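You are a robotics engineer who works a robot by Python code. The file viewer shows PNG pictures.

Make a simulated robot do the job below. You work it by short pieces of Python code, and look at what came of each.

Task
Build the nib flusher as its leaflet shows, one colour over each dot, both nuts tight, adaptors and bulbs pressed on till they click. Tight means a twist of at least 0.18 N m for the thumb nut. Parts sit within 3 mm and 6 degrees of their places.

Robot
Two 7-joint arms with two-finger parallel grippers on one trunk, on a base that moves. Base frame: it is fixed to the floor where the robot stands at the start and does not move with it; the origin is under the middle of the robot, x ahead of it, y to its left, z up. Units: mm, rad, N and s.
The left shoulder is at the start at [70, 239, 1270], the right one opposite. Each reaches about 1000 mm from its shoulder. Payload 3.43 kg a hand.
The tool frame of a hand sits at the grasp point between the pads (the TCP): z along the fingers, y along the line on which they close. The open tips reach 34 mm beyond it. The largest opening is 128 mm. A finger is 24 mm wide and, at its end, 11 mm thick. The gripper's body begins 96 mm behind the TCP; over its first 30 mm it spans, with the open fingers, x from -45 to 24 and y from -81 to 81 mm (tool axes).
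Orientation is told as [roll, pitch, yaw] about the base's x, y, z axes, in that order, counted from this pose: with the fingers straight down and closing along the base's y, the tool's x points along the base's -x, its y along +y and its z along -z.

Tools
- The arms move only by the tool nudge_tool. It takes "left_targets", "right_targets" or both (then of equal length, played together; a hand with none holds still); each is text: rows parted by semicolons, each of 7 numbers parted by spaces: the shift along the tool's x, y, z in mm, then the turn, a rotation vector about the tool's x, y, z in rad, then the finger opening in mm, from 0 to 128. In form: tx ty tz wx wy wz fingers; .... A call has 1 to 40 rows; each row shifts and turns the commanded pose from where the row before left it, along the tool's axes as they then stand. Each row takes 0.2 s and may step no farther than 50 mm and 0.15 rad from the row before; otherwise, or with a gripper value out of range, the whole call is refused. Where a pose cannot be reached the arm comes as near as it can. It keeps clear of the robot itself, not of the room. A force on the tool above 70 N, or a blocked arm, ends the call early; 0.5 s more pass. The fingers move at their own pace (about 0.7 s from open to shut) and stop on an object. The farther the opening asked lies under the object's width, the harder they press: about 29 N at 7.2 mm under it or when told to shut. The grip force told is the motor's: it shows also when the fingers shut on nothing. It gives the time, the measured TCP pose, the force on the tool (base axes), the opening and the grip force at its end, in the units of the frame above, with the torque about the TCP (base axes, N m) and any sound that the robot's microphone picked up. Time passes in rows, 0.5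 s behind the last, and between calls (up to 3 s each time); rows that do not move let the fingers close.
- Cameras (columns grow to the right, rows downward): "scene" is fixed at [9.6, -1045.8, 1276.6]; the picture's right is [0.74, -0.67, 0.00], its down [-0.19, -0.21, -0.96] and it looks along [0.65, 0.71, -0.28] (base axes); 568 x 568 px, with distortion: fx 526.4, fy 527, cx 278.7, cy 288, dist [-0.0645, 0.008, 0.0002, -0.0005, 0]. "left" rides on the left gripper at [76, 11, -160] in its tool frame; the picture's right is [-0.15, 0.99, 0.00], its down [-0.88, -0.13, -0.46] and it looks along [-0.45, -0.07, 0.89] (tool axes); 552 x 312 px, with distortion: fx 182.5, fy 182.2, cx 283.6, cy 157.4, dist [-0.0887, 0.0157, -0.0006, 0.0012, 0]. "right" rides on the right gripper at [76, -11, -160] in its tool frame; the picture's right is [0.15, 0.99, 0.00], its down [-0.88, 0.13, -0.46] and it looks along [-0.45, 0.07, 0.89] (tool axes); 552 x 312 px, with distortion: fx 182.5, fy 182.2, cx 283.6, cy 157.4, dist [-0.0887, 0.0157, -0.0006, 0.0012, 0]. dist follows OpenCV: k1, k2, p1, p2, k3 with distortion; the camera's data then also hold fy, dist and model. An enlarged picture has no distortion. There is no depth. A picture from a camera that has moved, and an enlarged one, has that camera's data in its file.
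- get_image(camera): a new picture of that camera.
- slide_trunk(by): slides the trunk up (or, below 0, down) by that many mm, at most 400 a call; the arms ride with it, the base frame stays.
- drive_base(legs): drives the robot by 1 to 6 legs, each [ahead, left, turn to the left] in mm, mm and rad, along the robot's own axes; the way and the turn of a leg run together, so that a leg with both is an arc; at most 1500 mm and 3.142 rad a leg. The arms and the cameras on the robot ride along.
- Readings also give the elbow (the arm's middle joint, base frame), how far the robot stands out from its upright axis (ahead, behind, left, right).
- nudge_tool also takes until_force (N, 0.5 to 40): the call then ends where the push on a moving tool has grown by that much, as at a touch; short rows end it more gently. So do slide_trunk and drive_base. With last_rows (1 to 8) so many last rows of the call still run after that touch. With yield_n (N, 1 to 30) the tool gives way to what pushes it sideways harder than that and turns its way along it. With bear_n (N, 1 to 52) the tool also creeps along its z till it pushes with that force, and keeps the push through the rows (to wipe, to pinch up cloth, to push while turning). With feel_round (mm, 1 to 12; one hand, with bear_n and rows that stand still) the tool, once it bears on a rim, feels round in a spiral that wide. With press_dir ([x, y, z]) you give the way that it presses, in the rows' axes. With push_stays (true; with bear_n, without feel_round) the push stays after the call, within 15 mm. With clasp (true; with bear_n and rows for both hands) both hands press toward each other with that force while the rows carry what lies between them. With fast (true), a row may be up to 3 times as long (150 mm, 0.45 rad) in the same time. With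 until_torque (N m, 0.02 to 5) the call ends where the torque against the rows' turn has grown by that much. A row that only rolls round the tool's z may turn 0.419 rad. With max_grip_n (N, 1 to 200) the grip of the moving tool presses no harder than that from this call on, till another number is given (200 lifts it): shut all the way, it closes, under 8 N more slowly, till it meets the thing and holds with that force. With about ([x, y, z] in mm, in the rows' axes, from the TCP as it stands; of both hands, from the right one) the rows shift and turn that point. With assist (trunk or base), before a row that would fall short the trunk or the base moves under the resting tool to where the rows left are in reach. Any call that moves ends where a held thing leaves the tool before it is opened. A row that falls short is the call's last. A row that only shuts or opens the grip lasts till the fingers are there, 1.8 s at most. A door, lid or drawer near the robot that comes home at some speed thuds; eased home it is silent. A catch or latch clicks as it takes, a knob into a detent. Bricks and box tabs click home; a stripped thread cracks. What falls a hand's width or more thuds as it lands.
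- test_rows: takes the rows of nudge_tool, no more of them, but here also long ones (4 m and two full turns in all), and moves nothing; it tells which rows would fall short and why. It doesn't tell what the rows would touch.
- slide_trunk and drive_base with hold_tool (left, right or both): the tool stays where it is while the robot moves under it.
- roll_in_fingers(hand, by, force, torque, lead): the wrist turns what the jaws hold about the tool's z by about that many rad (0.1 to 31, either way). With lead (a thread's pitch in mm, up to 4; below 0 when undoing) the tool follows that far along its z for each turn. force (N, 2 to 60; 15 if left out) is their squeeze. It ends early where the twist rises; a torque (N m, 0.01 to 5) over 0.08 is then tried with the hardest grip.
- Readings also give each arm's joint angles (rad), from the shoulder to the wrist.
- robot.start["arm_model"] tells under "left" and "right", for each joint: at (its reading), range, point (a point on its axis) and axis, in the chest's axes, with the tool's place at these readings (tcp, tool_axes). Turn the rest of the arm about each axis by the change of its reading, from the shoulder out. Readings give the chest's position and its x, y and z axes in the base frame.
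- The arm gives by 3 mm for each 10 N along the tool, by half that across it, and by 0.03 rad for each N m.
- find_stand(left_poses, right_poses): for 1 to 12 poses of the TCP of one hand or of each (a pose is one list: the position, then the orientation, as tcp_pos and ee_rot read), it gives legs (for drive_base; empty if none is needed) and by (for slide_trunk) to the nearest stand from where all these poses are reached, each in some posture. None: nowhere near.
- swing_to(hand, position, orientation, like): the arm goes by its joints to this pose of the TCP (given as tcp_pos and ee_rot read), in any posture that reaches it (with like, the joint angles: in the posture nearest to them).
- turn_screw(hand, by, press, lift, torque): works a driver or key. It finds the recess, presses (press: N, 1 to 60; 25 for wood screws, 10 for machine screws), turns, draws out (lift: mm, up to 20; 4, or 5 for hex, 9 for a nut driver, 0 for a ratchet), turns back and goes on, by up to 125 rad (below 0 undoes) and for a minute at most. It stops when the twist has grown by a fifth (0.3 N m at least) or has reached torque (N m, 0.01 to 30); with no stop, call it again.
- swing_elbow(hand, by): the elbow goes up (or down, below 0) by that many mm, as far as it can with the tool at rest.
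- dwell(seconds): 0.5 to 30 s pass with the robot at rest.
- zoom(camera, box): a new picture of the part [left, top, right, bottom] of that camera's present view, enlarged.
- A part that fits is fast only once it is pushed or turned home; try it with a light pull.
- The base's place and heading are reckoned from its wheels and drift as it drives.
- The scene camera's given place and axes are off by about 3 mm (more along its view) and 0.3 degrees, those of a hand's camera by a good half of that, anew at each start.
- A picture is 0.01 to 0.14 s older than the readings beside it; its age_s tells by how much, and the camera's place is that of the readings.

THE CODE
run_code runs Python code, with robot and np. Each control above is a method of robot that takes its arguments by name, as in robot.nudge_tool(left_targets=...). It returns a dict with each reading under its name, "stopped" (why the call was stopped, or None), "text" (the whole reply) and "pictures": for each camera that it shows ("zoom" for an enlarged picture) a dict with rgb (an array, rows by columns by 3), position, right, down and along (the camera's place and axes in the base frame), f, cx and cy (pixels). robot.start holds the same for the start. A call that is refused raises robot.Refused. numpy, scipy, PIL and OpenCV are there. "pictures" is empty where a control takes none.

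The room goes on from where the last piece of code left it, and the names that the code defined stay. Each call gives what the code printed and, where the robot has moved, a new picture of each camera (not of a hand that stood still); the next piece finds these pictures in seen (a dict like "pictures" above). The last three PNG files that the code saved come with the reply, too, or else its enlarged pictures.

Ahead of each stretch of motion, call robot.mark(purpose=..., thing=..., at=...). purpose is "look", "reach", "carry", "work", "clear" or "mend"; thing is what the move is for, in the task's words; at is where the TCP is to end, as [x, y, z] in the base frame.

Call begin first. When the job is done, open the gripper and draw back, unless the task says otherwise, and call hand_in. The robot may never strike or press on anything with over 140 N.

Request:
begin()

```text
The code runs in /workdir/runs/start0.
clock: 0.0
left_tcp_pos: [639.4, -36.4, 1205.6]
left_ee_rot: [0.0, -0.001, 0.002]
left_contact_force: [0.2, -0.2, -0.3]
left_torque: [-0.01, -0.06, 0.0]
left_finger_gap: 127.8
left_finger_force: 0.1
left_joint angles: [1.766, 0.122, -1.391, 1.299, 1.705, -1.813, 1.213]
left_elbow: [490.9, 257.9, 1358.6]
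right_tcp_pos: [381.4, -467.4, 1201.0]
right_ee_rot: [0.002, 0.003, 0.001]
right_contact_force: [-0.7, -0.3, 0.1]
right_torque: [0.0, -0.02, 0.03]
right_finger_gap: 127.8
right_finger_force: 0.0
right_joint angles: [0.113, 2.192, -0.068, 2.189, -1.018, 1.276, -2.665]
right_elbow: [75.0, -587.9, 1520.6]
trunk travel left (down, up): [-750.0, 190.0]
robot x, y, heading: [-0.9, 0.9, 0.001]
stands out: [690.0, 299.0, 333.0, 679.0]
chest position: [4.9, -3.3, 1268.3]
chest axes: [[1.0, 0.0, -0.0034], [0.0, 1.0, 0.0018], [0.0034, -0.0018, 1.0]]
at 0 s; pictures: scene, right, left
```

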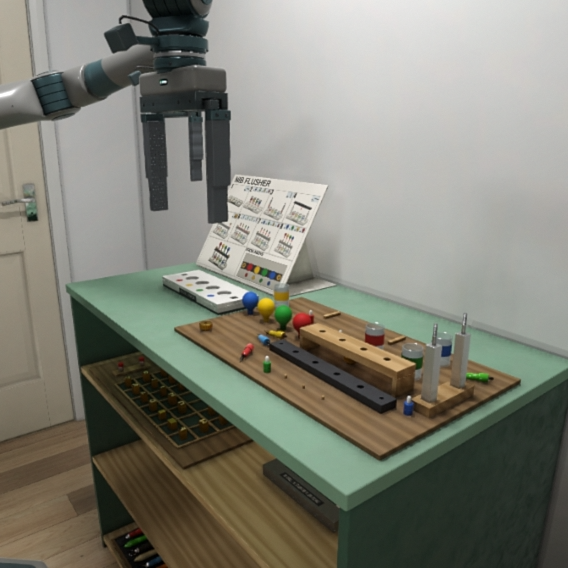

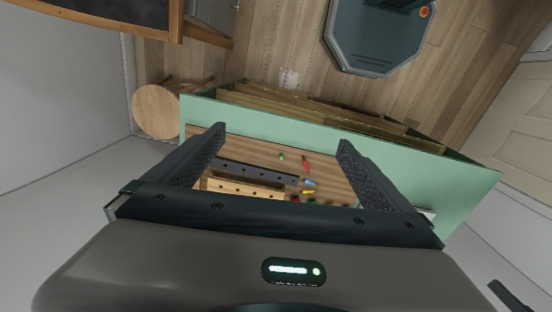

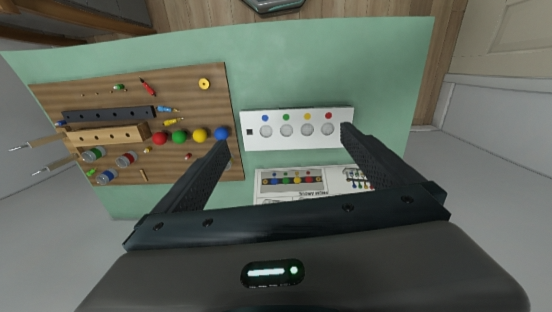

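```python
from PIL import Image
import cv2, os
print(robot.start.keys())
print({k:v for k,v in robot.start['pictures']['scene'].items() if k!='rgb'})
r=robot.zoom(camera='scene', box=[190,165,340,315])
print(r['text'])
p=r['pictures']['zoom']; print(p['rgb'].shape, {k:v for k,v in p.items() if k!='rgb'})
r=robot.zoom(camera='scene', box=[225,170,320,265])
r=robot.zoom(camera='scene', box=[200,215,295,310])
```

```text
dict_keys(['stopped', 'text', 'clock', 'left_tcp_pos', 'left_ee_rot', 'left_contact_force', 'left_torque', 'left_finger_gap', 'left_finger_force', 'left_joint angles', 'left_elbow', 'right_tcp_pos', 'right_ee_rot', 'right_contact_force', 'right_torque', 'right_finger_gap', 'right_finger_force', 'right_joint angles', 'right_elbow', 'trunk travel left (down, up)', 'robot x, y, heading', 'stands out', 'chest position', 'chest axes', 'pictures', 'arm_model'])
{'position': array([    9.6, -1045.8,  1276.6]), 'right': array([ 0.7394, -0.6733,  0.    ]), 'down': array([-0.1919, -0.2107, -0.9585]), 'along': array([ 0.6454,  0.7087, -0.285 ]), 'f': 526.4, 'cx': 278.7, 'cy': 288.0, 'fy': 527.0, 'dist': array([-0.0645,  0.008 ,  0.0002, -0.0005,  0.    ]), 'model': 'radial', 'age_s': 0.039}
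3.77 times; it has an f, cx and cy of its own
(568, 568, 3) {'position': array([    9.6, -1045.8,  1276.6]), 'right': array([ 0.7394, -0.6733,  0.    ]), 'down': array([-0.1919, -0.2107, -0.9585]), 'along': array([ 0.6454,  0.7087, -0.285 ]), 'f': 1983.5, 'cx': 335.8, 'cy': 465.8, 'age_s': 0.039}
at 0 s; pictures: 002_zoom.png, 003_zoom.png, 004_zoom.png
```

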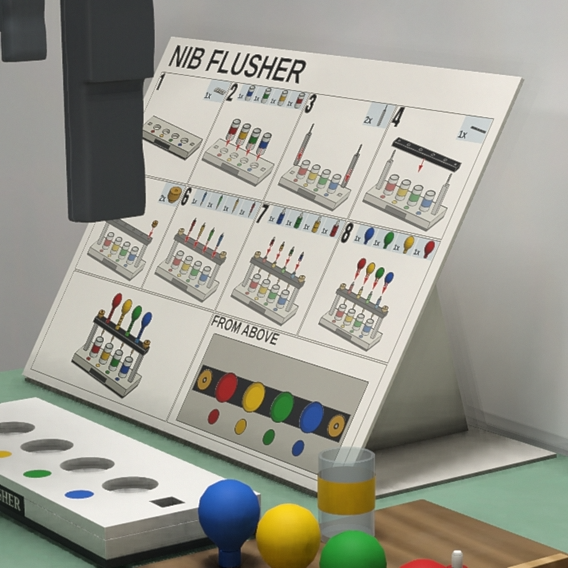

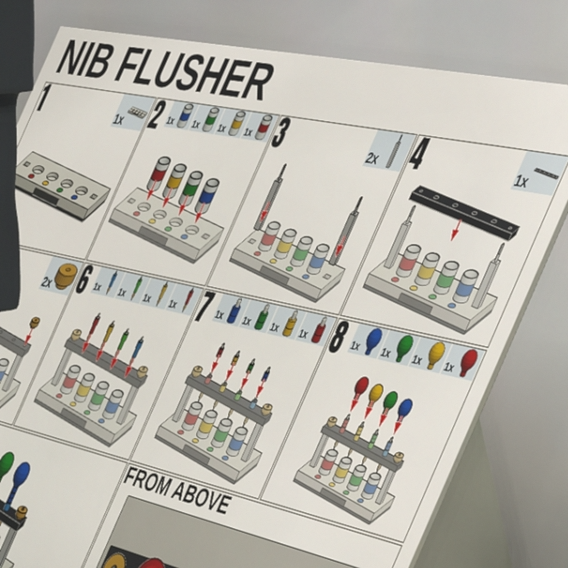

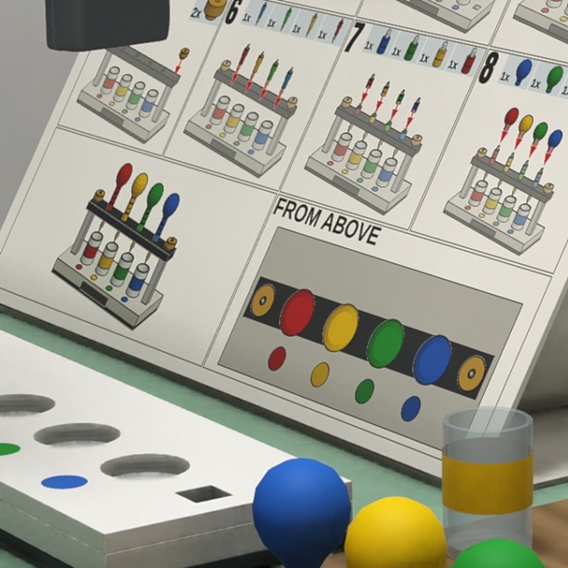

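```python
Z={}
def zm(name,cam,box):
    r=robot.zoom(camera=cam, box=box); Z[name]=r['pictures']['zoom']; return Z[name]
zm('s1','scene',[150,250,290,390])
zm('s2','scene',[230,270,370,410])
zm('s3','scene',[350,295,500,445])
```

```text
at 0 s; pictures: 005_zoom.png, 006_zoom.png, 007_zoom.png
```

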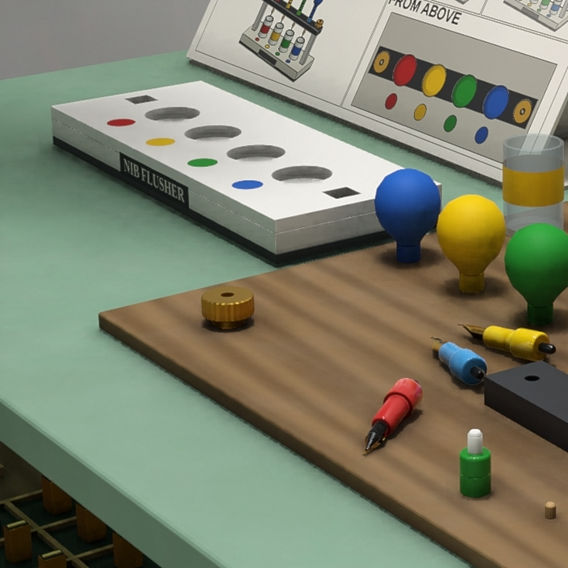

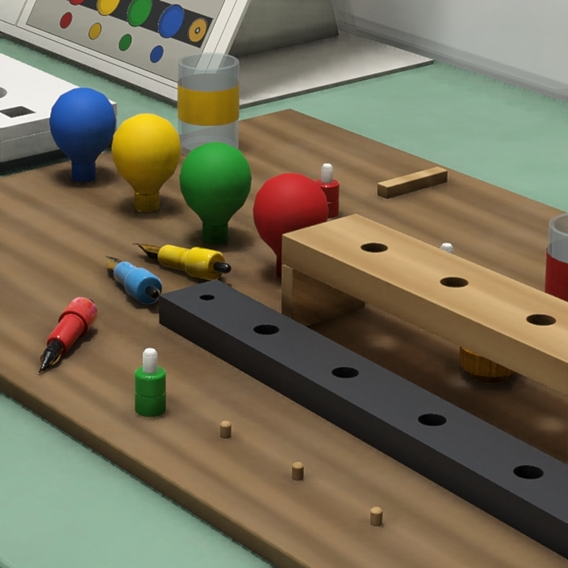

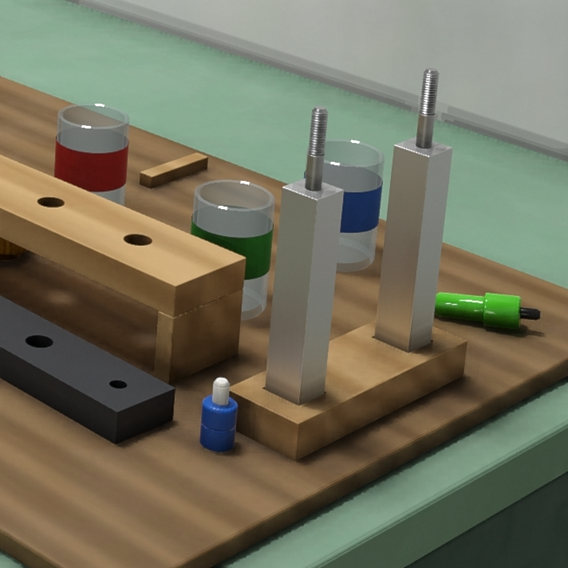

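```python
zm('l1','left',[0,50,180,210])
zm('l2','left',[110,50,270,210])
zm('l3','left',[225,80,385,220])
```

```text
at 0 s; pictures: 008_zoom.png, 009_zoom.png, 010_zoom.png
```

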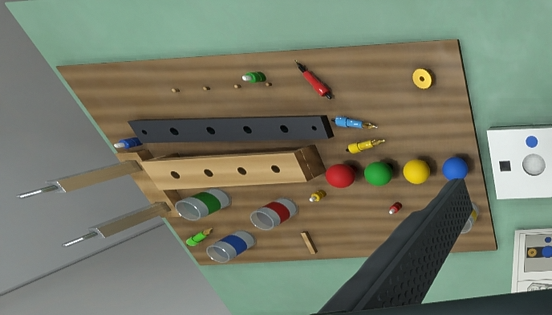

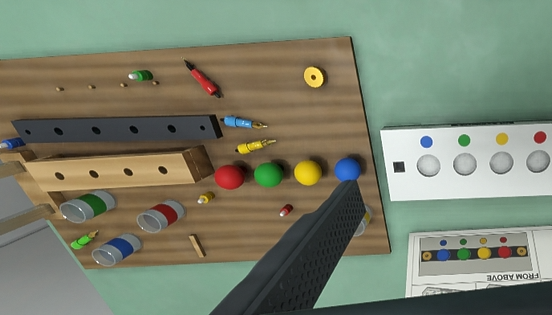

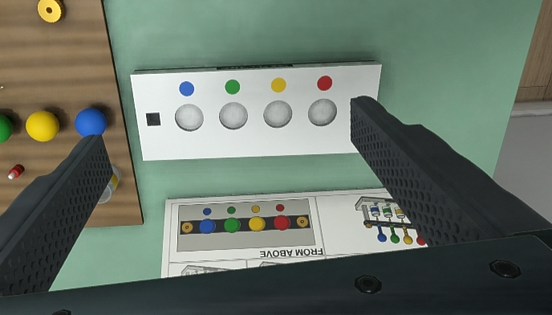

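```python
zm('s4','scene',[215,305,310,400])
zm('s5','scene',[290,290,385,385])
zm('s6','scene',[410,330,505,425])
```

```text
at 0 s; pictures: 011_zoom.png, 012_zoom.png, 013_zoom.png
```

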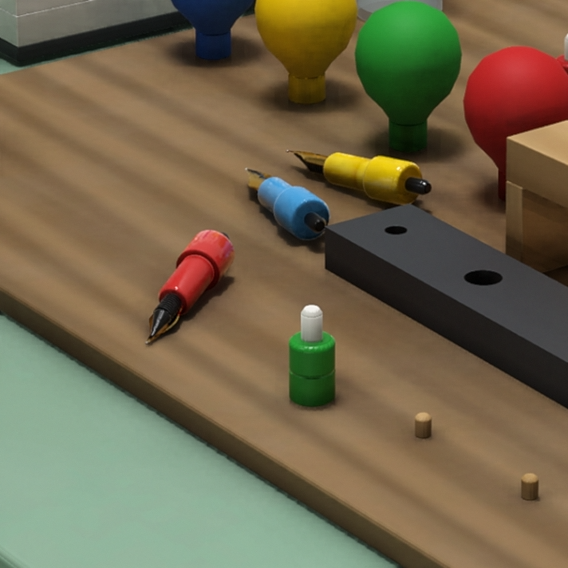

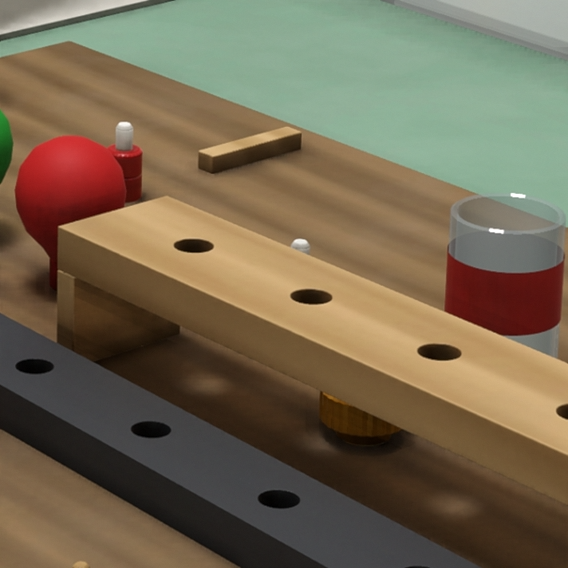

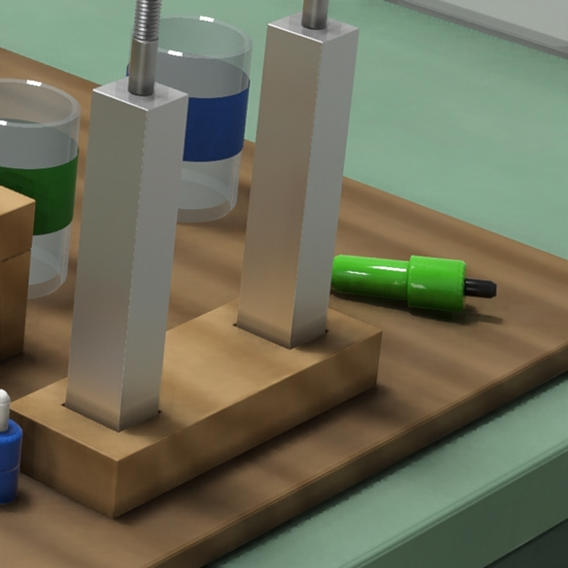

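```python
zm('r1','right',[180,120,300,220])
zm('r2','right',[255,135,350,215])
zm('l4','left',[55,115,150,195])
```

```text
at 0 s; pictures: 014_zoom.png, 015_zoom.png, 016_zoom.png
```

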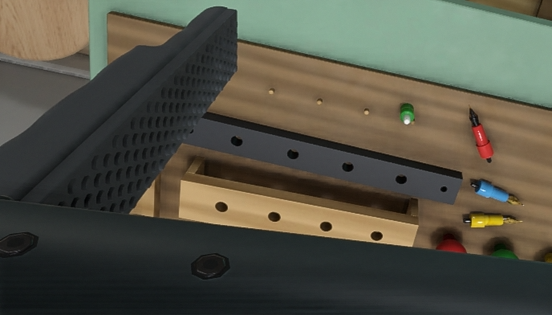

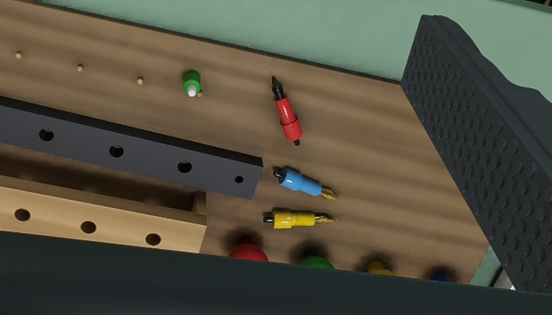

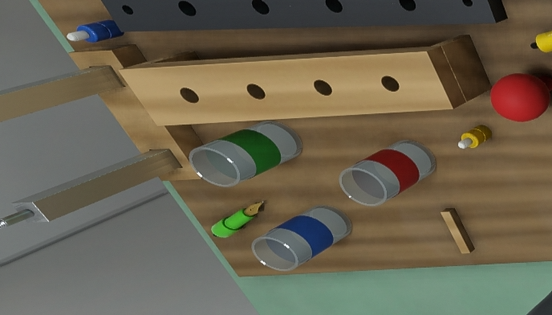

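```python
from scipy.spatial.transform import Rotation as Rot
np.set_printoptions(precision=1, suppress=True, linewidth=150)
def ray(p,u,v):
    fy=p.get('fy',p['f'])
    if 'dist' in p and p['dist'] is not None:
        K=np.array([[p['f'],0,p['cx']],[0,fy,p['cy']],[0,0,1.]])
        xy=cv2.undistortPointsIter(np.array([[[u,v]]],float),K,np.array(p['dist'],float),None,None,(3,100,1e-9))[0,0]
    else:
        xy=np.array([(u-p['cx'])/p['f'],(v-p['cy'])/fy])
    d=np.array(p['right'])*xy[0]+np.array(p['down'])*xy[1]+np.array(p['along'])
    return np.array(p['position'],float), d/np.linalg.norm(d)
def onz(p,u,v,z):
    o,d=ray(p,u,v); return o+d*(z-o[2])/d[2]
def tri(*obs):
    A=np.zeros((3,3)); b=np.zeros(3); R=[]
    for p,u,v in obs:
        o,d=ray(p,u,v); M=np.eye(3)-np.outer(d,d); A+=M; b+=M@o; R.append((o,M))
    x=np.linalg.solve(A,b)
    return x, [round(float(np.linalg.norm(M@(x-o))),1) for o,M in R]
def proj(p,X):
    X=np.array(X,float)-np.array(p['position'])
    x,y,z=X@p['right'],X@p['down'],X@p['along']
    x/=z;y/=z
    if 'dist' in p and p['dist'] is not None:
        k1,k2,p1,p2,k3=p['dist']; r2=x*x+y*y; s=1+k1*r2+k2*r2*r2+k3*r2**3
        x,y=x*s+2*p1*x*y+p2*(r2+2*x*x), y*s+p1*(r2+2*y*y)+2*p2*x*y
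    return np.array([p['cx']+p['f']*x, p['cy']+p.get('fy',p['f'])*y])
for k in Z: print(k, Z[k]['rgb'].shape, Z[k]['f'], Z[k]['position'])
print('blue dot',tri((Z['s1'],247.5,184.5),(Z['l3'],186.5,88.5)))
print('green dot',tri((Z['s1'],202.5,162.5),(Z['l3'],232.5,87)))
print('yellow dot',tri((Z['s1'],160,142),(Z['l3'],278.5,85)))
print('red dot',tri((Z['s1'],121.5,122.5),(Z['l3'],324.5,83)))
print('sq hole',tri((Z['s1'],341.5,192.5),(Z['l3'],153,119)))
print('nut',tri((Z['s1'],227.5,294.5),(Z['l3'],50,10)))
print('board corner',tri((Z['s1'],99,313),(Z['l2'],352,37)))
print('bridge small hole',tri((Z['s4'],395.5,230),(Z['l2'],206,126),(Z['r2'],238.5,180)))
print('bridge small hole2',tri((Z['s3'],118,384),(Z['l1'],144,131)))
print('bridge hole1',tri((Z['s4'],483,277.5),(Z['l2'],173,128),(Z['r2'],184,167)))
print('rack hole1',tri((Z['s5'],193.5,245.5),(Z['l4'],390,83.5),(Z['r2'],153,239)))
print('rack hole4',tri((Z['s3'],137.5,239.5),(Z['l4'],189,95),(Z['r1'],221,206.5)))
print('green ad top',tri((Z['s4'],312,307),(Z['r2'],191.5,90)))
print('post1 top',tri((Z['s3'],319.5,109),(Z['l1'],17,195)))
print('post2 top',tri((Z['s3'],431,70),(Z['l1'],66,244)))
```

```text
s1 (568, 568, 3) 2123.4 [    9.6 -1045.8  1276.6]
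s2 (568, 568, 3) 2124.7 [    9.6 -1045.8  1276.6]
s3 (568, 568, 3) 1943.1 [    9.6 -1045.8  1276.6]
l1 (315, 552, 3) 314.4 [ 563.6  -26.9 1366.5]
l2 (315, 552, 3) 323.6 [ 563.6  -26.9 1366.5]
l3 (315, 552, 3) 393.5 [ 563.6  -26.9 1366.5]
s4 (568, 568, 3) 3136.0 [    9.6 -1045.8  1276.6]
s5 (568, 568, 3) 3127.6 [    9.6 -1045.8  1276.6]
s6 (568, 568, 3) 3041.3 [    9.6 -1045.8  1276.6]
r1 (315, 552, 3) 550.8 [ 307.7 -477.3 1360.6]
r2 (315, 552, 3) 703.8 [ 307.7 -477.3 1360.6]
l4 (315, 552, 3) 629.6 [ 563.6  -26.9 1366.5]
blue dot (array([672.7, -88.8, 916.1]), [2.3, 2.3])
green dot (array([678.3, -35.9, 916.3]), [2.6, 2.6])
yellow dot (array([683.4,  16.9, 916.4]), [2.8, 2.8])
red dot (array([688.9,  69.2, 916.6]), [2.6, 2.6])
sq hole (array([ 703.5, -135.7,  915.9]), [2.1, 2.1])
nut (array([ 569.3, -218. ,  910.7]), [2.5, 2.5])
board corner (array([ 530.7, -160.3,  894.3]), [2.7, 2.7])
bridge small hole (array([ 610.6, -397.1,  906.7]), [3.7, 3.1, 5.3])
bridge small hole2 (array([ 579.9, -642.4,  908.5]), [1.2, 1.2])
bridge hole1 (array([ 605. , -441.7,  907.9]), [3.7, 2.4, 4.1])
rack hole1 (array([ 653.3, -458.7,  938.5]), [3.4, 2.3, 3.5])
rack hole4 (array([ 640.5, -607.2,  938.6]), [2.9, 2.3, 3.2])
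green ad top (array([ 528.5, -450. ,  926. ]), [1.4, 1.4])
post1 top (array([ 622.9, -692.5, 1025.1]), [0.0, 0.0])
post2 top (array([ 693.7, -697.6, 1024.2]), [0.8, 0.8])
at 0 s; pictures: none, as the robot has not moved
```

```python
for z in (893,897,901): print('nut2 bottom',z,onz(Z['s5'],362,428,z))
print('nut1 bottom',onz(Z['s1'],228,321,894))
print('rack top corners', [onz(Z['s5'],*q,938.5) for q in [(59,226),(165,197)]], [onz(Z['s3'],*q,938.5) for q in [(177,288),(245,259)]])
print('rack leg bottom', onz(Z['s5'],178,331,894), onz(Z['s5'],75,365,894), onz(Z['s3'],240,355,894),onz(Z['s3'],168,383,894))
print('strips',onz(Z['s2'],412,177,900),onz(Z['s3'],174,164,900))
print('red vial',tri((Z['s3'],93,118),(Z['l4'],364,185)))
print('green vial',tri((Z['s3'],234,196),(Z['l4'],215,164)))
print('blue vial',tri((Z['s3'],347,155),(Z['l4'],276,249)))
print('yellow vial',onz(Z['s2'],209,63,950))
print('blue bulb',tri((Z['s2'],84,122),(Z['l2'],348,168)))
print('yellow bulb',tri((Z['s2'],146,149),(Z['l2'],307,172)))
print('green bulb',tri((Z['s2'],216,179),(Z['l2'],268,174)))
print('red bulb',tri((Z['s2'],290,211),(Z['l2'],229,176)))
print('red ad',tri((Z['s2'],327,166),(Z['l2'],282,214)))
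print('yel ad',tri((Z['s5'],301,241),(Z['l4'],462,144)))
print('blue ad',tri((Z['s3'],222,380),(Z['l4'],71,36)))
zm('s7','scene',[335,325,385,375]); zm('r3','right',[205,165,295,205])
```

```text
nut2 bottom 893 [ 667.6 -509.5  893. ]
nut2 bottom 897 [ 660.8 -515.1  897. ]
nut2 bottom 901 [ 653.9 -520.7  901. ]
nut1 bottom [ 570.1 -212.   894. ]
rack top corners [array([ 633.9, -416.8,  938.5]), array([ 675.9, -421. ,  938.5])] [array([ 612.5, -643.4,  938.5]), array([ 655.8, -646.1,  938.5])]
rack leg bottom [ 679.1 -424.8  894. ] [ 636.4 -422.   894. ] [ 658.2 -645.9  894. ] [ 616. -640.  894.]
strips [ 816.1 -330.7  900. ] [ 801.1 -510.5  900. ]
red vial (array([ 726. , -514.3,  945.8]), [0.6, 0.6])
green vial (array([ 693.7, -614.8,  945.8]), [0.1, 0.1])
blue vial (array([ 772.1, -621.7,  944.8]), [1.0, 1.0])
yellow vial [ 767.  -223.8  950. ]
blue bulb (array([ 693. , -205.8,  927.9]), [0.1, 0.1])
yellow bulb (array([ 688.5, -263.8,  929. ]), [1.9, 1.9])
green bulb (array([ 684. , -320.8,  928.4]), [1.3, 1.3])
red bulb (array([ 678.9, -377.5,  928.3]), [1.2, 1.2])
red ad (array([ 751.5, -330.9,  921.9]), [1.0, 1.0])
yel ad (array([ 712.5, -445.8,  921.8]), [0.5, 0.5])
blue ad (array([ 592. , -680.6,  920.8]), [0.9, 0.9])
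at 0 s; pictures: 017_zoom.png, 018_zoom.png
```

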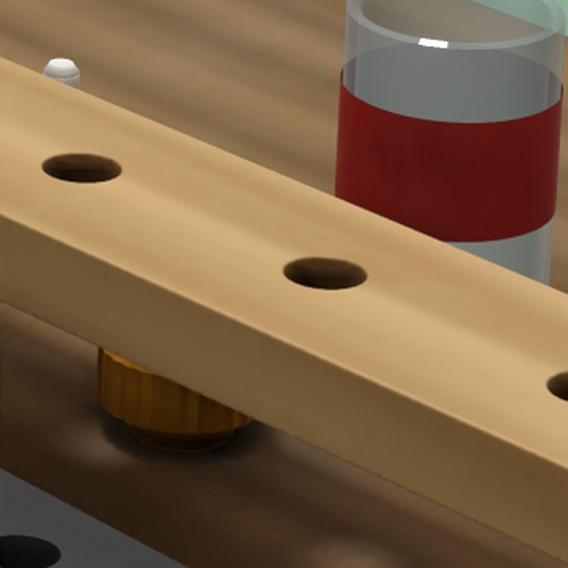

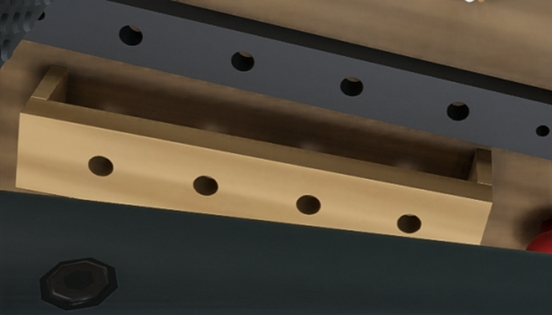

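```python
import pprint
np.set_printoptions(precision=3)
pprint.pprint(robot.start['arm_model'])
np.set_printoptions(precision=1)
S0=robot.start['pictures']['scene']; L0=robot.start['pictures']['left']; R0p=robot.start['pictures']['right']
print('table corners',[onz(S0,*q,886) for q in [(66,286),(347,500),(190,265)]])
print('table corners L',[onz(L0,*q,886) for q in [(434,16),(1,51)]])
print('leaflet bottom right',tri((Z['s2'],205,105),(Z['l3'],165,198)))
zm('s8','scene',[150,160,350,360])
```

```text
{'left': {'at': [1.76627,
                 0.12182,
                 -1.39173,
                 1.29905,
                 1.70571,
                 -1.81375,
                 1.21248],
          'axis': [[0.0, -1.0, 0.0018],
                   [-0.1975, 0.0018, 0.9803],
                   [-0.973, -0.1219, -0.1959],
                   [0.2156, -0.1785, -0.96],
                   [-0.3402, 0.9078, -0.2452],
                   [-0.936, -0.352, -0.0047],
                   [-0.0061, 0.0029, 1.0]],
          'point': [[65.7, 165.6, 0.3],
                    [65.7, 241.8, 0.1],
                    [190.7, 257.4, 25.3],
                    [485.2, 262.1, 90.6],
                    [551.7, 176.7, 121.4],
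                    [629.6, -31.1, 177.5],
                    [629.9, -31.2, 122.5]],
          'range': [[-1.15192, 2.96706],
                    [-0.40143, 2.56563],
                    [-2.56563, 2.56563],
                    [0.03491, 2.51327],
                    [-2.86234, 2.86234],
                    [-2.00713, 2.00713],
                    [-3.00197, 3.00197]],
          'slides': [False, False, False, False, False, False, False],
          'tcp': [631.0, -31.8, -58.5],
          'tool_axes': [[-1.0, -0.0015, -0.0061],
                        [-0.0015, 1.0, -0.0029],
                        [0.0061, -0.0029, -1.0]]},
 'right': {'at': [0.11345,
                  2.19301,
                  -0.06859,
                  2.18952,
                  -1.01683,
                  1.27566,
                  -2.66512],
           'axis': [[0.0, -1.0, 0.0018],
                    [-0.9932, -0.0002, -0.1165],
                    [-0.0679, -0.8116, 0.5803],
                    [-0.0264, 0.5829, 0.8121],
                    [0.8519, 0.4382, -0.2869],
                    [-0.4587, 0.8886, -0.0049],
                    [0.0059, -0.0025, -1.0]],
           'point': [[65.7, -161.0, 0.9],
                     [65.7, -237.1, 1.0],
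                     [56.9, -341.4, 75.6],
                     [69.1, -586.1, 251.6],
                     [177.9, -561.2, 237.3],
                     [372.9, -460.9, 171.6],
                     [373.3, -461.1, 116.6]],
           'range': [[-1.15192, 2.96706],
                     [-0.40143, 2.56563],
                     [-2.56563, 2.56563],
                     [0.03491, 2.51327],
                     [-2.86234, 2.86234],
                     [-2.00713, 2.00713],
                     [-3.00197, 3.00197]],
           'slides': [False, False, False, False, False, False, False],
           'tcp': [374.3, -461.5, -64.4],
           'tool_axes': [[-1.0, 0.0, -0.0059],
                         [0.0, 1.0, -0.0025],
                         [0.0059, -0.0025, -1.0]]}}
table corners [array([487.8, 321. , 886. ]), array([ 394.1, -736.5,  886. ]), array([859.6, 290.4, 886. ])]
table corners L [array([498.1, 328.3, 886. ]), array([ 408. , -722.3,  886. ])]
leaflet bottom right (array([ 827.9, -152.5,  895.6]), [1.5, 1.5])
at 0 s; pictures: 019_zoom.png
```

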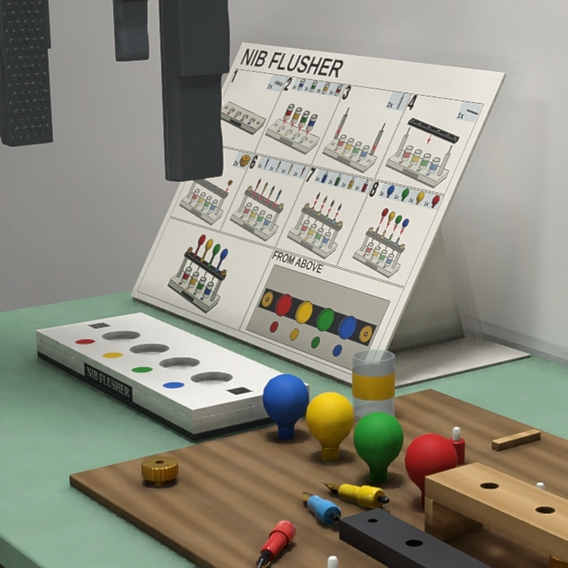

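```python
RZ0=np.diag([-1.,1,-1])
def Rof(rpy): return Rot.from_euler('xyz',rpy).as_matrix()@RZ0
def rpyof(R): return Rot.from_matrix(R@RZ0).as_euler('xyz')
def Ryaw(deg): return Rof([0,0,np.radians(deg)])
def Rzx(z,x):
    z=np.array(z,float); z/=np.linalg.norm(z); x=np.array(x,float); x-=z*(x@z); x/=np.linalg.norm(x)
    return np.column_stack([x,np.cross(z,x),z])
AM=robot.start['arm_model']
def fk(h,q,chest):
    m=AM[h]; R=np.eye(3); t=np.zeros(3); pts=[];ax=[]
    for i in range(7):
        a=np.array(m['axis'][i]); a/=np.linalg.norm(a); p=np.array(m['point'][i])
        pts.append(R@p+t+chest); ax.append(R@a)
        Ri=Rot.from_rotvec(a*(q[i]-m['at'][i])).as_matrix()
        t=R@(p-Ri@p)+t; R=R@Ri
    return R@np.array(m['tcp'])+t+chest, R@np.array(m['tool_axes']).T, np.array(pts), np.array(ax)
from scipy.optimize import least_squares
def ik(h,p,R,q0,chest,w=3):
    lo,hi=np.array(AM[h]['range']).T
    def f(q):
        pp,RR,_,_=fk(h,q,chest)
        return np.r_[pp-p,300*Rot.from_matrix(RR@R.T).as_rotvec(),w*(q-q0)]
    s=least_squares(f,np.clip(q0,lo+1e-3,hi-1e-3),bounds=(lo,hi))
    return s.x,np.linalg.norm(s.fun[:6])
q0=np.array(robot.start['right_joint angles'])
poses=[([772,-621,960],-95),([694,-697,1000],-95),([760,-680,930],-250),([729,120,1030],-95),([729,120,1080],-180),([528,-450,930],-180),([767,-224,960],-95),([720,60,1150],-95)]
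print(robot.find_stand(right_poses=[list(p)+[0,0,float(np.radians(y if y>-181 else y+360))] for p,y in poses])['text'])
np.set_printoptions(precision=2)
for ch in ([95,-40,1268],):
  for p,y in poses:
    qq=q0.copy(); qq[6]=-2.665-np.radians(y)
    q,e=ik('right',np.array(p,float),Ryaw(y),qq,np.array(ch,float)); print(p,y,q,round(e,1),fk('right',q,np.array(ch,float))[2][3])
print([onz(R0p,385,77,z) for z in (100,200,300)], [onz(R0p,335,68,z) for z in (100,200,300)])
```

```text
legs: [[75.0, -75.0, 0.0], [0.0, 0.0, 0.524]]
by: 0.0
[772, -621, 960] -95 [-1.15  2.56  0.01  1.06 -0.31  0.88 -1.82] 9.0 [ 500.01 -513.18 1386.17]
[694, -697, 1000] -95 [-1.01  2.22  0.28  1.15 -0.84  1.05 -1.68] 0.2 [ 402.29 -612.76 1385.48]
[760, -680, 930] -250 [-1.15  2.46  0.    1.07 -0.35  0.81  0.82] 32.2 [ 478.07 -546.06 1376.38]
[729, 120, 1030] -95 [-1.15  2.57  1.13  2.01 -1.38  0.81 -0.13] 265.6 [ 508.78 -485.43 1410.56]
[729, 120, 1080] -180 [-1.15  2.57  1.21  1.99 -1.34  0.88  1.34] 254.7 [ 508.29 -484.55 1413.03]
[528, -450, 930] -180 [-0.85  2.21  0.19  2.18 -1.63  0.73  0.98] 0.1 [ 377.31 -616.49 1419.01]
[767, -224, 960] -95 [-1.15  2.57  0.77  1.73 -1.27  0.87 -0.56] 71.5 [ 509.3  -491.08 1400.48]
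[720, 60, 1150] -95 [-1.15  2.57  1.33  1.93 -1.28  1.07 -0.18] 196.6 [ 507.37 -483.61 1416.56]
[array([259.66, 187.43, 100.  ]), array([263.47, 134.7 , 200.  ]), array([267.28,  81.96, 300.  ])] [array([ 265.36, -154.08,  100.  ]), array([ 268.72, -179.72,  200.  ]), array([ 272.07, -205.36,  300.  ])]
at 0 s; pictures: scene
```

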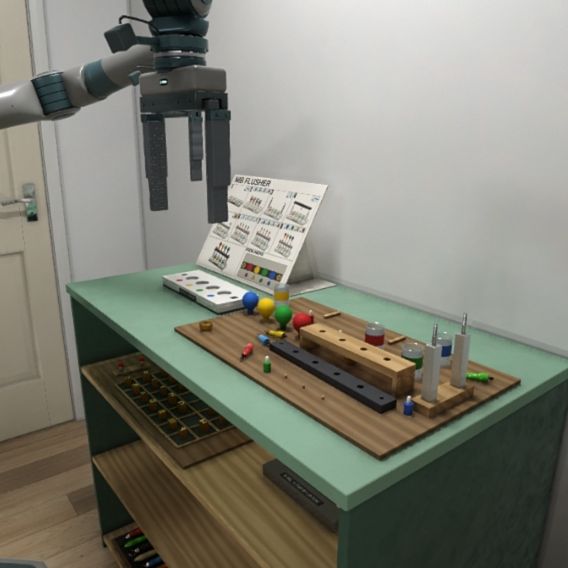

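```python
RH=Rzx([1,0,0],[0,0,1])
poses=[([772,-621,960],Ryaw(-95)),([694,-697,1000],Ryaw(-95)),([760,-680,930],Ryaw(-250)),([729,120,1030],Ryaw(-95)),([729,120,1080],Ryaw(-180)),([528,-450,930],Ryaw(-180)),([767,-224,960],Ryaw(-95)),([720,60,1150],Ryaw(-95)),([640,-350,930],Ryaw(-270)),([690,70,1045],RH),([680,-90,1045],RH)]
for ch in ([105,-50,1268],[105,-50,1330]):
  print(ch)
  for p,R in poses:
    best=None
    for j7 in (-2,0,2):
        qq=np.array([1.3,0.7,-1.0,1.3,-1.4,1.4,j7])
        q,e=ik('right',np.array(p,float),R,qq,np.array(ch,float),w=np.array([3,3,3,3,3,3,.1]))
        if best is None or e<best[1]-0.5: best=(q,e)
    q,e=best
    print(p,np.degrees(rpyof(R)).round(),q,round(e,1),fk('right',q,np.array(ch,float))[2][3].round())
```

```text
[105, -50, 1268]
[772, -621, 960] [  0.   0. -95.] [ 1.28  0.96 -1.24  1.08 -1.76  1.57 -1.39] 0.0 [ 434. -620. 1202.]
[694, -697, 1000] [  0.   0. -95.] [ 1.25  1.18 -1.18  1.23 -1.72  1.63 -1.46] 0.0 [ 357. -671. 1222.]
[760, -680, 930] [  0.   0. 110.] [ 1.24  0.97 -1.24  0.92 -1.75  1.5   1.15] 0.0 [ 428. -623. 1194.]
[729, 120, 1030] [  0.   0. -95.] [ 1.49 -0.16 -1.44  1.08 -1.7   1.66 -0.25] 0.0 [ 587. -186. 1241.]
[729, 120, 1080] [   0.    0. -180.] [ 1.56 -0.17 -1.41  1.07 -1.65  1.71  1.23] 0.1 [ 588. -184. 1272.]
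[528, -450, 930] [   0.    0. -180.] [ 1.01  1.31 -1.25  2.22 -1.81  1.48  0.9 ] 0.1 [ 296. -693. 1204.]
[767, -224, 960] [  0.   0. -95.] [ 1.32  0.54 -1.37  1.52 -1.78  1.63 -0.53] 0.0 [ 545. -479. 1183.]
[720, 60, 1150] [  0.   0. -95.] [ 1.64 -0.02 -1.35  1.25 -1.56  1.8  -0.2 ] 0.0 [ 597. -245. 1309.]
[640, -350, 930] [ 0.  0. 90.] [ 1.15  0.94 -1.3   1.97 -1.82  1.6   2.56] 0.0 [ 429. -614. 1164.]
solution.py:74: UserWarning: Gimbal lock detected. Setting third angle to zero since it is not possible to uniquely determine all angles.
[690, 70, 1045] [180.  90.   0.] [ 0.04 -0.4  -0.71  1.88 -1.19 -0.8  -2.46] 0.1 [ 210. -101.  884.]
[680, -90, 1045] [180.  90.   0.] [ 0.01 -0.12 -0.56  2.23 -0.79 -0.85 -2.66] 0.1 [ 204. -221.  846.]
[105, -50, 1330]
[772, -621, 960] [  0.   0. -95.] [ 1.19  0.93 -1.26  1.02 -1.76  1.46 -1.42] 0.0 [ 436. -612. 1238.]
[694, -697, 1000] [  0.   0. -95.] [ 1.16  1.16 -1.2   1.19 -1.71  1.5  -1.47] 0.0 [ 358. -668. 1263.]
[760, -680, 930] [  0.   0. 110.] [ 1.16  0.92 -1.25  0.83 -1.74  1.4   1.11] 0.0 [ 435. -610. 1229.]
[729, 120, 1030] [  0.   0. -95.] [ 1.4  -0.16 -1.48  1.07 -1.77  1.59 -0.26] 0.0 [ 583. -185. 1266.]
[729, 120, 1080] [   0.    0. -180.] [ 1.47 -0.16 -1.45  1.08 -1.72  1.65  1.23] 0.0 [ 587. -186. 1296.]
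[528, -450, 930] [   0.    0. -180.] [ 0.92  1.27 -1.31  2.16 -1.93  1.37  0.9 ] 0.1 [ 300. -687. 1244.]
[767, -224, 960] [  0.   0. -95.] [ 1.24  0.52 -1.4   1.47 -1.85  1.55 -0.56] 0.0 [ 539. -474. 1213.]
[720, 60, 1150] [  0.   0. -95.] [ 1.56 -0.01 -1.39  1.3  -1.63  1.74 -0.19] 0.0 [ 599. -251. 1332.]
[640, -350, 930] [ 0.  0. 90.] [ 1.06  0.92 -1.34  1.91 -1.91  1.5   2.54] 0.0 [ 424. -608. 1200.]
[690, 70, 1045] [180.  90.   0.] [-0.04 -0.4  -0.65  1.78 -1.36 -0.65 -2.26] 0.1 [ 181. -102.  943.]
[680, -90, 1045] [180.  90.   0.] [-0.08 -0.1  -0.52  2.11 -0.91 -0.67 -2.5 ] 0.1 [ 168. -227.  906.]
at 0 s; pictures: none, as the robot has not moved
```

```python
import warnings; warnings.filterwarnings('ignore')
robot.mark(purpose='reach', thing='vials', at=[481,-517,1201])
r=robot.drive_base(legs=[[100,-50,0]])
print(r['text']); ST=r
```

```text
clock: 2.0
left_tcp_pos: [735.4, -87.0, 1207.4]
left_ee_rot: [0.0, -0.001, 0.001]
left_contact_force: [0.5, 0.1, -0.3]
left_torque: [-0.01, -0.01, -0.03]
left_finger_gap: 127.8
left_finger_force: 0.0
left_joint angles: [1.766, 0.122, -1.391, 1.299, 1.707, -1.815, 1.213]
left_elbow: [587.0, 210.7, 1360.2]
right_tcp_pos: [477.1, -515.6, 1200.3]
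right_ee_rot: [0.002, 0.003, 0.001]
right_contact_force: [-0.2, 0.1, -0.4]
right_torque: [-0.02, 0.0, -0.03]
right_finger_gap: 127.8
right_finger_force: 0.0
right_joint angles: [0.113, 2.192, -0.068, 2.19, -1.016, 1.276, -2.665]
right_elbow: [167.6, -640.2, 1518.1]
trunk travel left (down, up): [-750.0, 190.0]
robot x, y, heading: [98.4, -50.7, -0.002]
stands out: [688.0, 299.0, 334.0, 678.0]
chest position: [99.1, -52.5, 1268.5]
chest axes: [[1.0, -0.0009, -0.0025], [0.0009, 1.0, 0.0012], [0.0025, -0.0012, 1.0]]
at 2 s; pictures: scene, right, left
```

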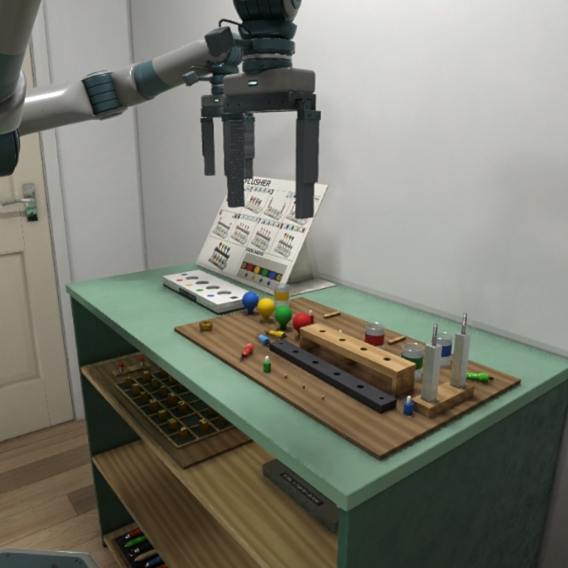

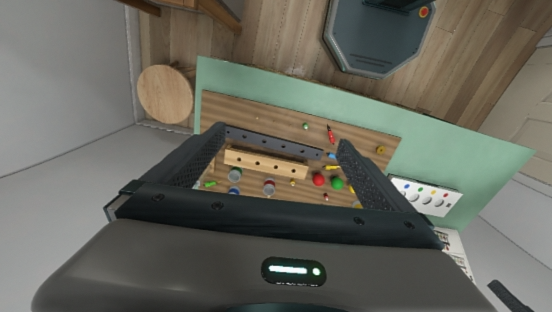

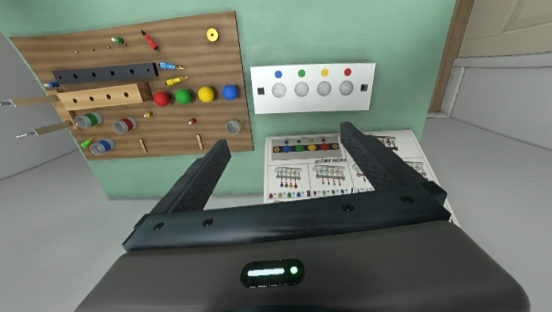

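```python
zm('l5','left',[245,55,385,125])
zm('l6','left',[160,75,260,155])
zm('r4','right',[195,125,315,205])
```

```text
at 2 s; pictures: 024_zoom.png, 025_zoom.png, 026_zoom.png
```

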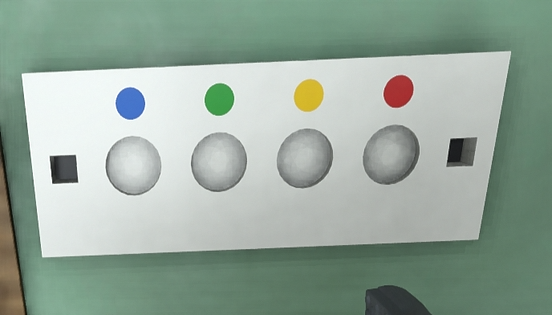

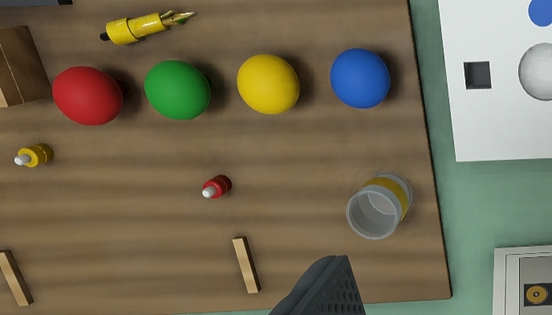

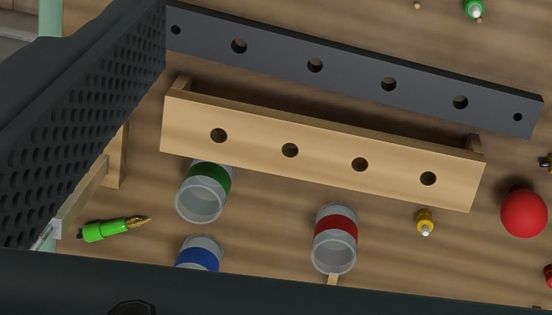

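```python
zm('l7','left',[260,130,400,205])
zm('s9','scene',[158,240,253,335])
zm('r5','right',[380,165,470,225])
```

```text
at 2 s; pictures: 027_zoom.png, 028_zoom.png, 029_zoom.png
```

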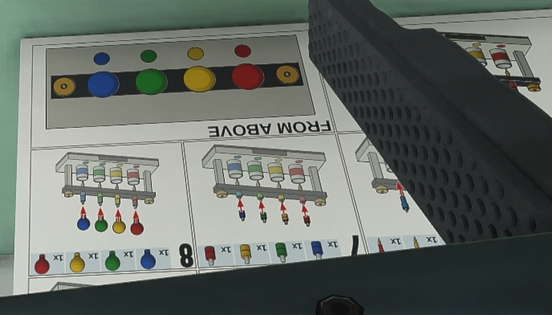

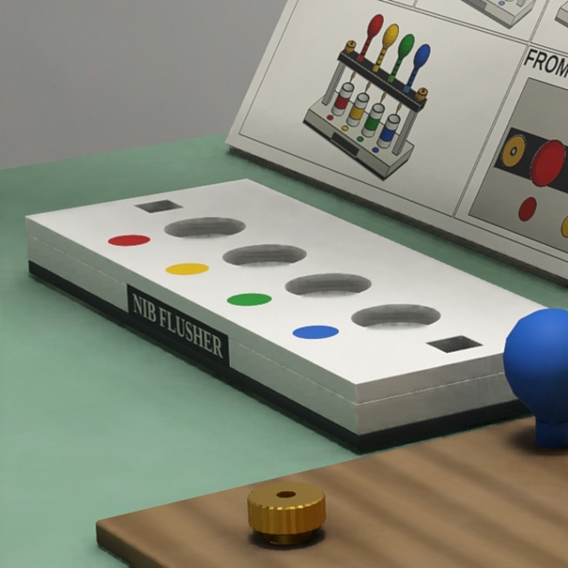

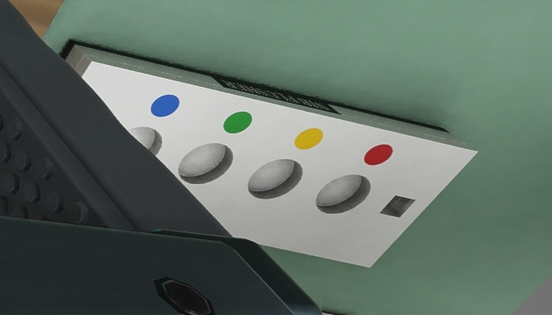

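```python
from scipy import ndimage
STAND={'n':1}
for k,p in Z.items():
    p['cam']={'s':'scene','l':'left','r':'right'}[k[0]]
    p['stand']=1 if k in('l5','l6','l7','r4','r5') else 0
def zm(name,cam,box):
    r=robot.zoom(camera=cam, box=[int(round(b)) for b in box]); p=r['pictures']['zoom']; p['cam']=cam; p['stand']=STAND['n']; Z[name]=p; return p
def blob(p,u,v,rad=40,show=False):
    im=cv2.GaussianBlur(p['rgb'].astype(np.float32),(0,0),0.7); u=int(round(u));v=int(round(v))
    x0,y0=max(u-rad,0),max(v-rad,0); sub=im[y0:v+rad,x0:u+rad]
    c=im[v-1:v+2,u-1:u+2].reshape(-1,3).mean(0); d=np.linalg.norm(sub-c,axis=2)
    b=np.median(np.r_[d[0],d[-1],d[:,0],d[:,-1]])
    lab,_=ndimage.label(d<0.5*b); m=ndimage.binary_fill_holes(lab==lab[v-y0,u-x0])
    ys,xs=np.nonzero(m); return xs.mean()+x0, ys.mean()+y0, len(xs)
OBS=[]
def ob(pic,name,u,v,rad=0,s=0.7):
    if rad:
        uu,vv,n=blob(Z[pic],u,v,rad)
        if np.hypot(uu-u,vv-v)>3: print('blob off',pic,name,u,v,round(uu,1),round(vv,1),n)
        else: u,v=uu,vv
    OBS.append((pic,name,u,v,s))
for pic,L,rad in [('s9',[(316,332),(249,299),(187,269),(129,240)],26),('l3',[(186.5,88.5),(232.5,87),(278.5,85),(324.5,83)],11),('l5',[(130,103),(219,99),(308.5,95),(398.5,91)],20),('r5',[(165,105),(237,122),(308.5,138.5),(378,154.5)],19)]:
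    for c,(u,v) in zip('bgyr',L): ob(pic,'dot_'+c,u,v,rad,0.4)
for pic,name,u,v,rad in [('s4','br0',395.5,230,14),('s4','br1',483,277.5,23),('s2','br2',345,372,17),('s2','br3',432,420,18),('s2','br4',528,472,19),('s3','br5',118,384,12),
 ('r4','br0',517.5,116.5,8),('r4','br1',460.5,102.5,11),('r4','br2',388,84,11),('r4','br3',315,65,11),('r4','br4',239,46,11),('r4','br5',175.5,30,8),
 ('r3','br0',542,130.5,9),('r3','br1',457.5,111,15),('r3','br2',352,86.5,15),('r3','br3',242.5,61,15),('r3','br4',131,35,15),
 ('l1','br5',144,131,0),('l2','br0',206,126,0),
 ('s5','rk1',193.5,245.5,24),('s5','rk2',311,296.5,25),('s5','rk3',439,352,26),('s3','rk4',137.5,239.5,18),
 ('r4','rk1',427.5,178.5,11),('r4','rk2',359.5,164,11),('r4','rk3',289.5,149.5,11),('r4','rk4',218.5,135,11),
 ('r3','rk1',409,223.5,15),('r3','rk2',308,204,15),('r3','rk3',205.5,185.5,15),('r3','rk4',100.5,166,15),
 ('l4','rk1',390,83.5,12),('l4','rk2',322.5,87.5,12),('l4','rk3',255.5,91,12),('l4','rk4',189,95,12),
 ('s9','bc_fr',358,384,0),('s9','bc_fl',26,216,0),('s9','bc_bl',246,179,0),('l5','bc_fr',22,73,0),('l5','bc_fl',511,51,0),('l5','bc_bl',478,239.5,0),('l5','bc_br',42,257,0),('r5','bc_fl',477.5,151.5,0),('r5','bc_bl',370,267,0),('l3','bc_fr',131,74,0),('l3','bc_fl',381,64,0),('l3','bc_br',142,160,0),
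 ('s9','sq_r',454.5,344.5,0),('s9','sq_l',158.5,206,0),('l5','sq_r',64,169,0),('l5','sq_l',462,152,0),('r5','sq_l',397.5,206,0),('l3','sq_r',153,119,0)]:
    ob(pic,name,u,v,rad,0.6 if rad else 1.0)
CAL={}
def corr(p,cal=None):
    cal=CAL if cal is None else cal
    q=dict(p); Rc=np.column_stack([p['right'],p['down'],p['along']]).astype(float); o=np.array(p['position'],float)
    U,_,Vt=np.linalg.svd(Rc); Rc=U@Vt
    e=cal.get(p['cam'],np.zeros(6)); o=o+Rc@e[:3]; Rc=Rc@Rot.from_rotvec(e[3:]/1000).as_matrix()
    if p['cam']!='scene':
        e=cal.get((p['cam'],p['stand']),np.zeros(6)); o=o+e[:3]; Rc=Rot.from_rotvec(e[3:]/1000).as_matrix()@Rc
    if p['cam']=='scene' or p['stand']==0:
        e=cal.get('drift',np.zeros(3)); Rz=Rot.from_rotvec([0,0,e[2]/1000]).as_matrix(); o=Rz@o+[e[0],e[1],0]; Rc=Rz@Rc
    q['position']=o; q['right'],q['down'],q['along']=Rc.T
    return q
PT={}; PRI={}
def BA(verbose=True):
    global CAL
    names=sorted({o[1] for o in OBS if sum(1 for k in OBS if k[1]==o[1])>1 or o[1] in PRI})
    obs=[o for o in OBS if o[1] in names]
    keys=['scene','left','right','drift']+sorted({(Z[o[0]]['cam'],Z[o[0]]['stand']) for o in obs if Z[o[0]]['cam']!='scene'})
    sig={'scene':[3,3,5,5,5,5],'left':[1.7,1.7,2.5,3,3,3],'right':[1.7,1.7,2.5,3,3,3],'drift':[3,3,4]}
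    sg=[np.array(sig.get(k,[.5,.5,.5,1,1,1]),float) for k in keys]; idx=np.cumsum([0]+[len(s) for s in sg]); sgv=np.concatenate(sg); n=idx[-1]
    X0=[PT[nm] if nm in PT else tri(*[(corr(Z[o[0]]),o[2],o[3]) for o in obs if o[1]==nm])[0] for nm in names]
    x0=np.r_[np.concatenate([CAL.get(k,np.zeros(len(s))) for k,s in zip(keys,sg)]),np.ravel(X0)]
    pics=sorted({o[0] for o in obs}); grp={k:[o for o in obs if o[0]==k] for k in pics}
    ni={nm:i for i,nm in enumerate(names)}
    G={k:(np.array([ni[o[1]] for o in g]),np.array([[o[2],o[3]] for o in g]),np.array([o[4] for o in g])) for k,g in grp.items()}
    def f(x):
        cal={k:x[idx[i]:idx[i+1]] for i,k in enumerate(keys)}; X=x[n:].reshape(-1,3); res=[]
        for k in pics:
            ii,uv,s=G[k]; res.append(((proj(corr(Z[k],cal),X[ii]).T-uv)/s[:,None]).ravel())
        for nm,(pp,ss) in PRI.items():
            if nm in ni: res.append((X[ni[nm]]-pp)/ss)
        return np.concatenate(res+[x[:n]/sgv])
    s=least_squares(f,x0,loss='soft_l1',f_scale=2.5)
    CAL={k:s.x[idx[i]:idx[i+1]] for i,k in enumerate(keys)}
    for nm,X in zip(names,s.x[n:].reshape(-1,3)): PT[nm]=X
    if verbose:
        for k in keys: print(k,CAL[k])
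        bad=[(o[0],o[1],(proj(corr(Z[o[0]]),PT[o[1]])-o[2:4]).round(1)) for o in obs if np.linalg.norm(proj(corr(Z[o[0]]),PT[o[1]])-o[2:4])>2.5*o[4]]
        print('rms',np.sqrt(np.mean(s.fun**2)),'bad',bad)
BA()
for k in PT: print(k,PT[k])
```

```text
scene [ 4.13  2.36  0.24 -1.06  1.62 -2.  ]
left [-0.84 -0.07 -0.59  0.53 -0.39  0.65]
right [ 1.92  0.07 -1.15  0.95 -0.59  0.46]
drift [-0.84  2.34 -2.96]
('left', 0) [ 0.01  0.09 -0.    0.31  0.02 -0.18]
('left', 1) [-0.03 -0.16  0.02 -0.31  0.04  0.1 ]
('right', 0) [-0.09  0.06  0.06  0.3   0.05 -0.31]
('right', 1) [ 0.06  0.09 -0.01 -0.35  0.05  0.23]
rms 0.4714557063973159 bad [('l2', 'br0', array([-3.3,  1.6]))]
bc_bl [787.77 122.26 911.08]
bc_br [ 756.89 -164.21  911.2 ]
bc_fl [679.65 133.59 911.02]
bc_fr [ 649.12 -152.25  910.7 ]
br0 [ 609.16 -399.79  905.96]
br1 [ 604.13 -443.04  905.83]
br2 [ 597.23 -496.52  906.09]
br3 [ 590.4  -550.09  906.22]
br4 [ 583.53 -603.64  906.3 ]
br5 [ 577.37 -647.39  906.53]
dot_b [673.91 -91.24 911.4 ]
dot_g [679.66 -37.95 911.43]
dot_r [691.19  68.53 911.49]
dot_y [685.39  15.29 911.48]
rk1 [ 652.32 -460.36  936.04]
rk2 [ 647.87 -510.04  936.08]
rk3 [ 643.43 -559.72  936.13]
rk4 [ 638.95 -609.27  936.2 ]
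sq_l [731.64 108.47 911.12]
sq_r [ 705.07 -138.42  910.75]
at 2 s; pictures: none, as the robot has not moved
```

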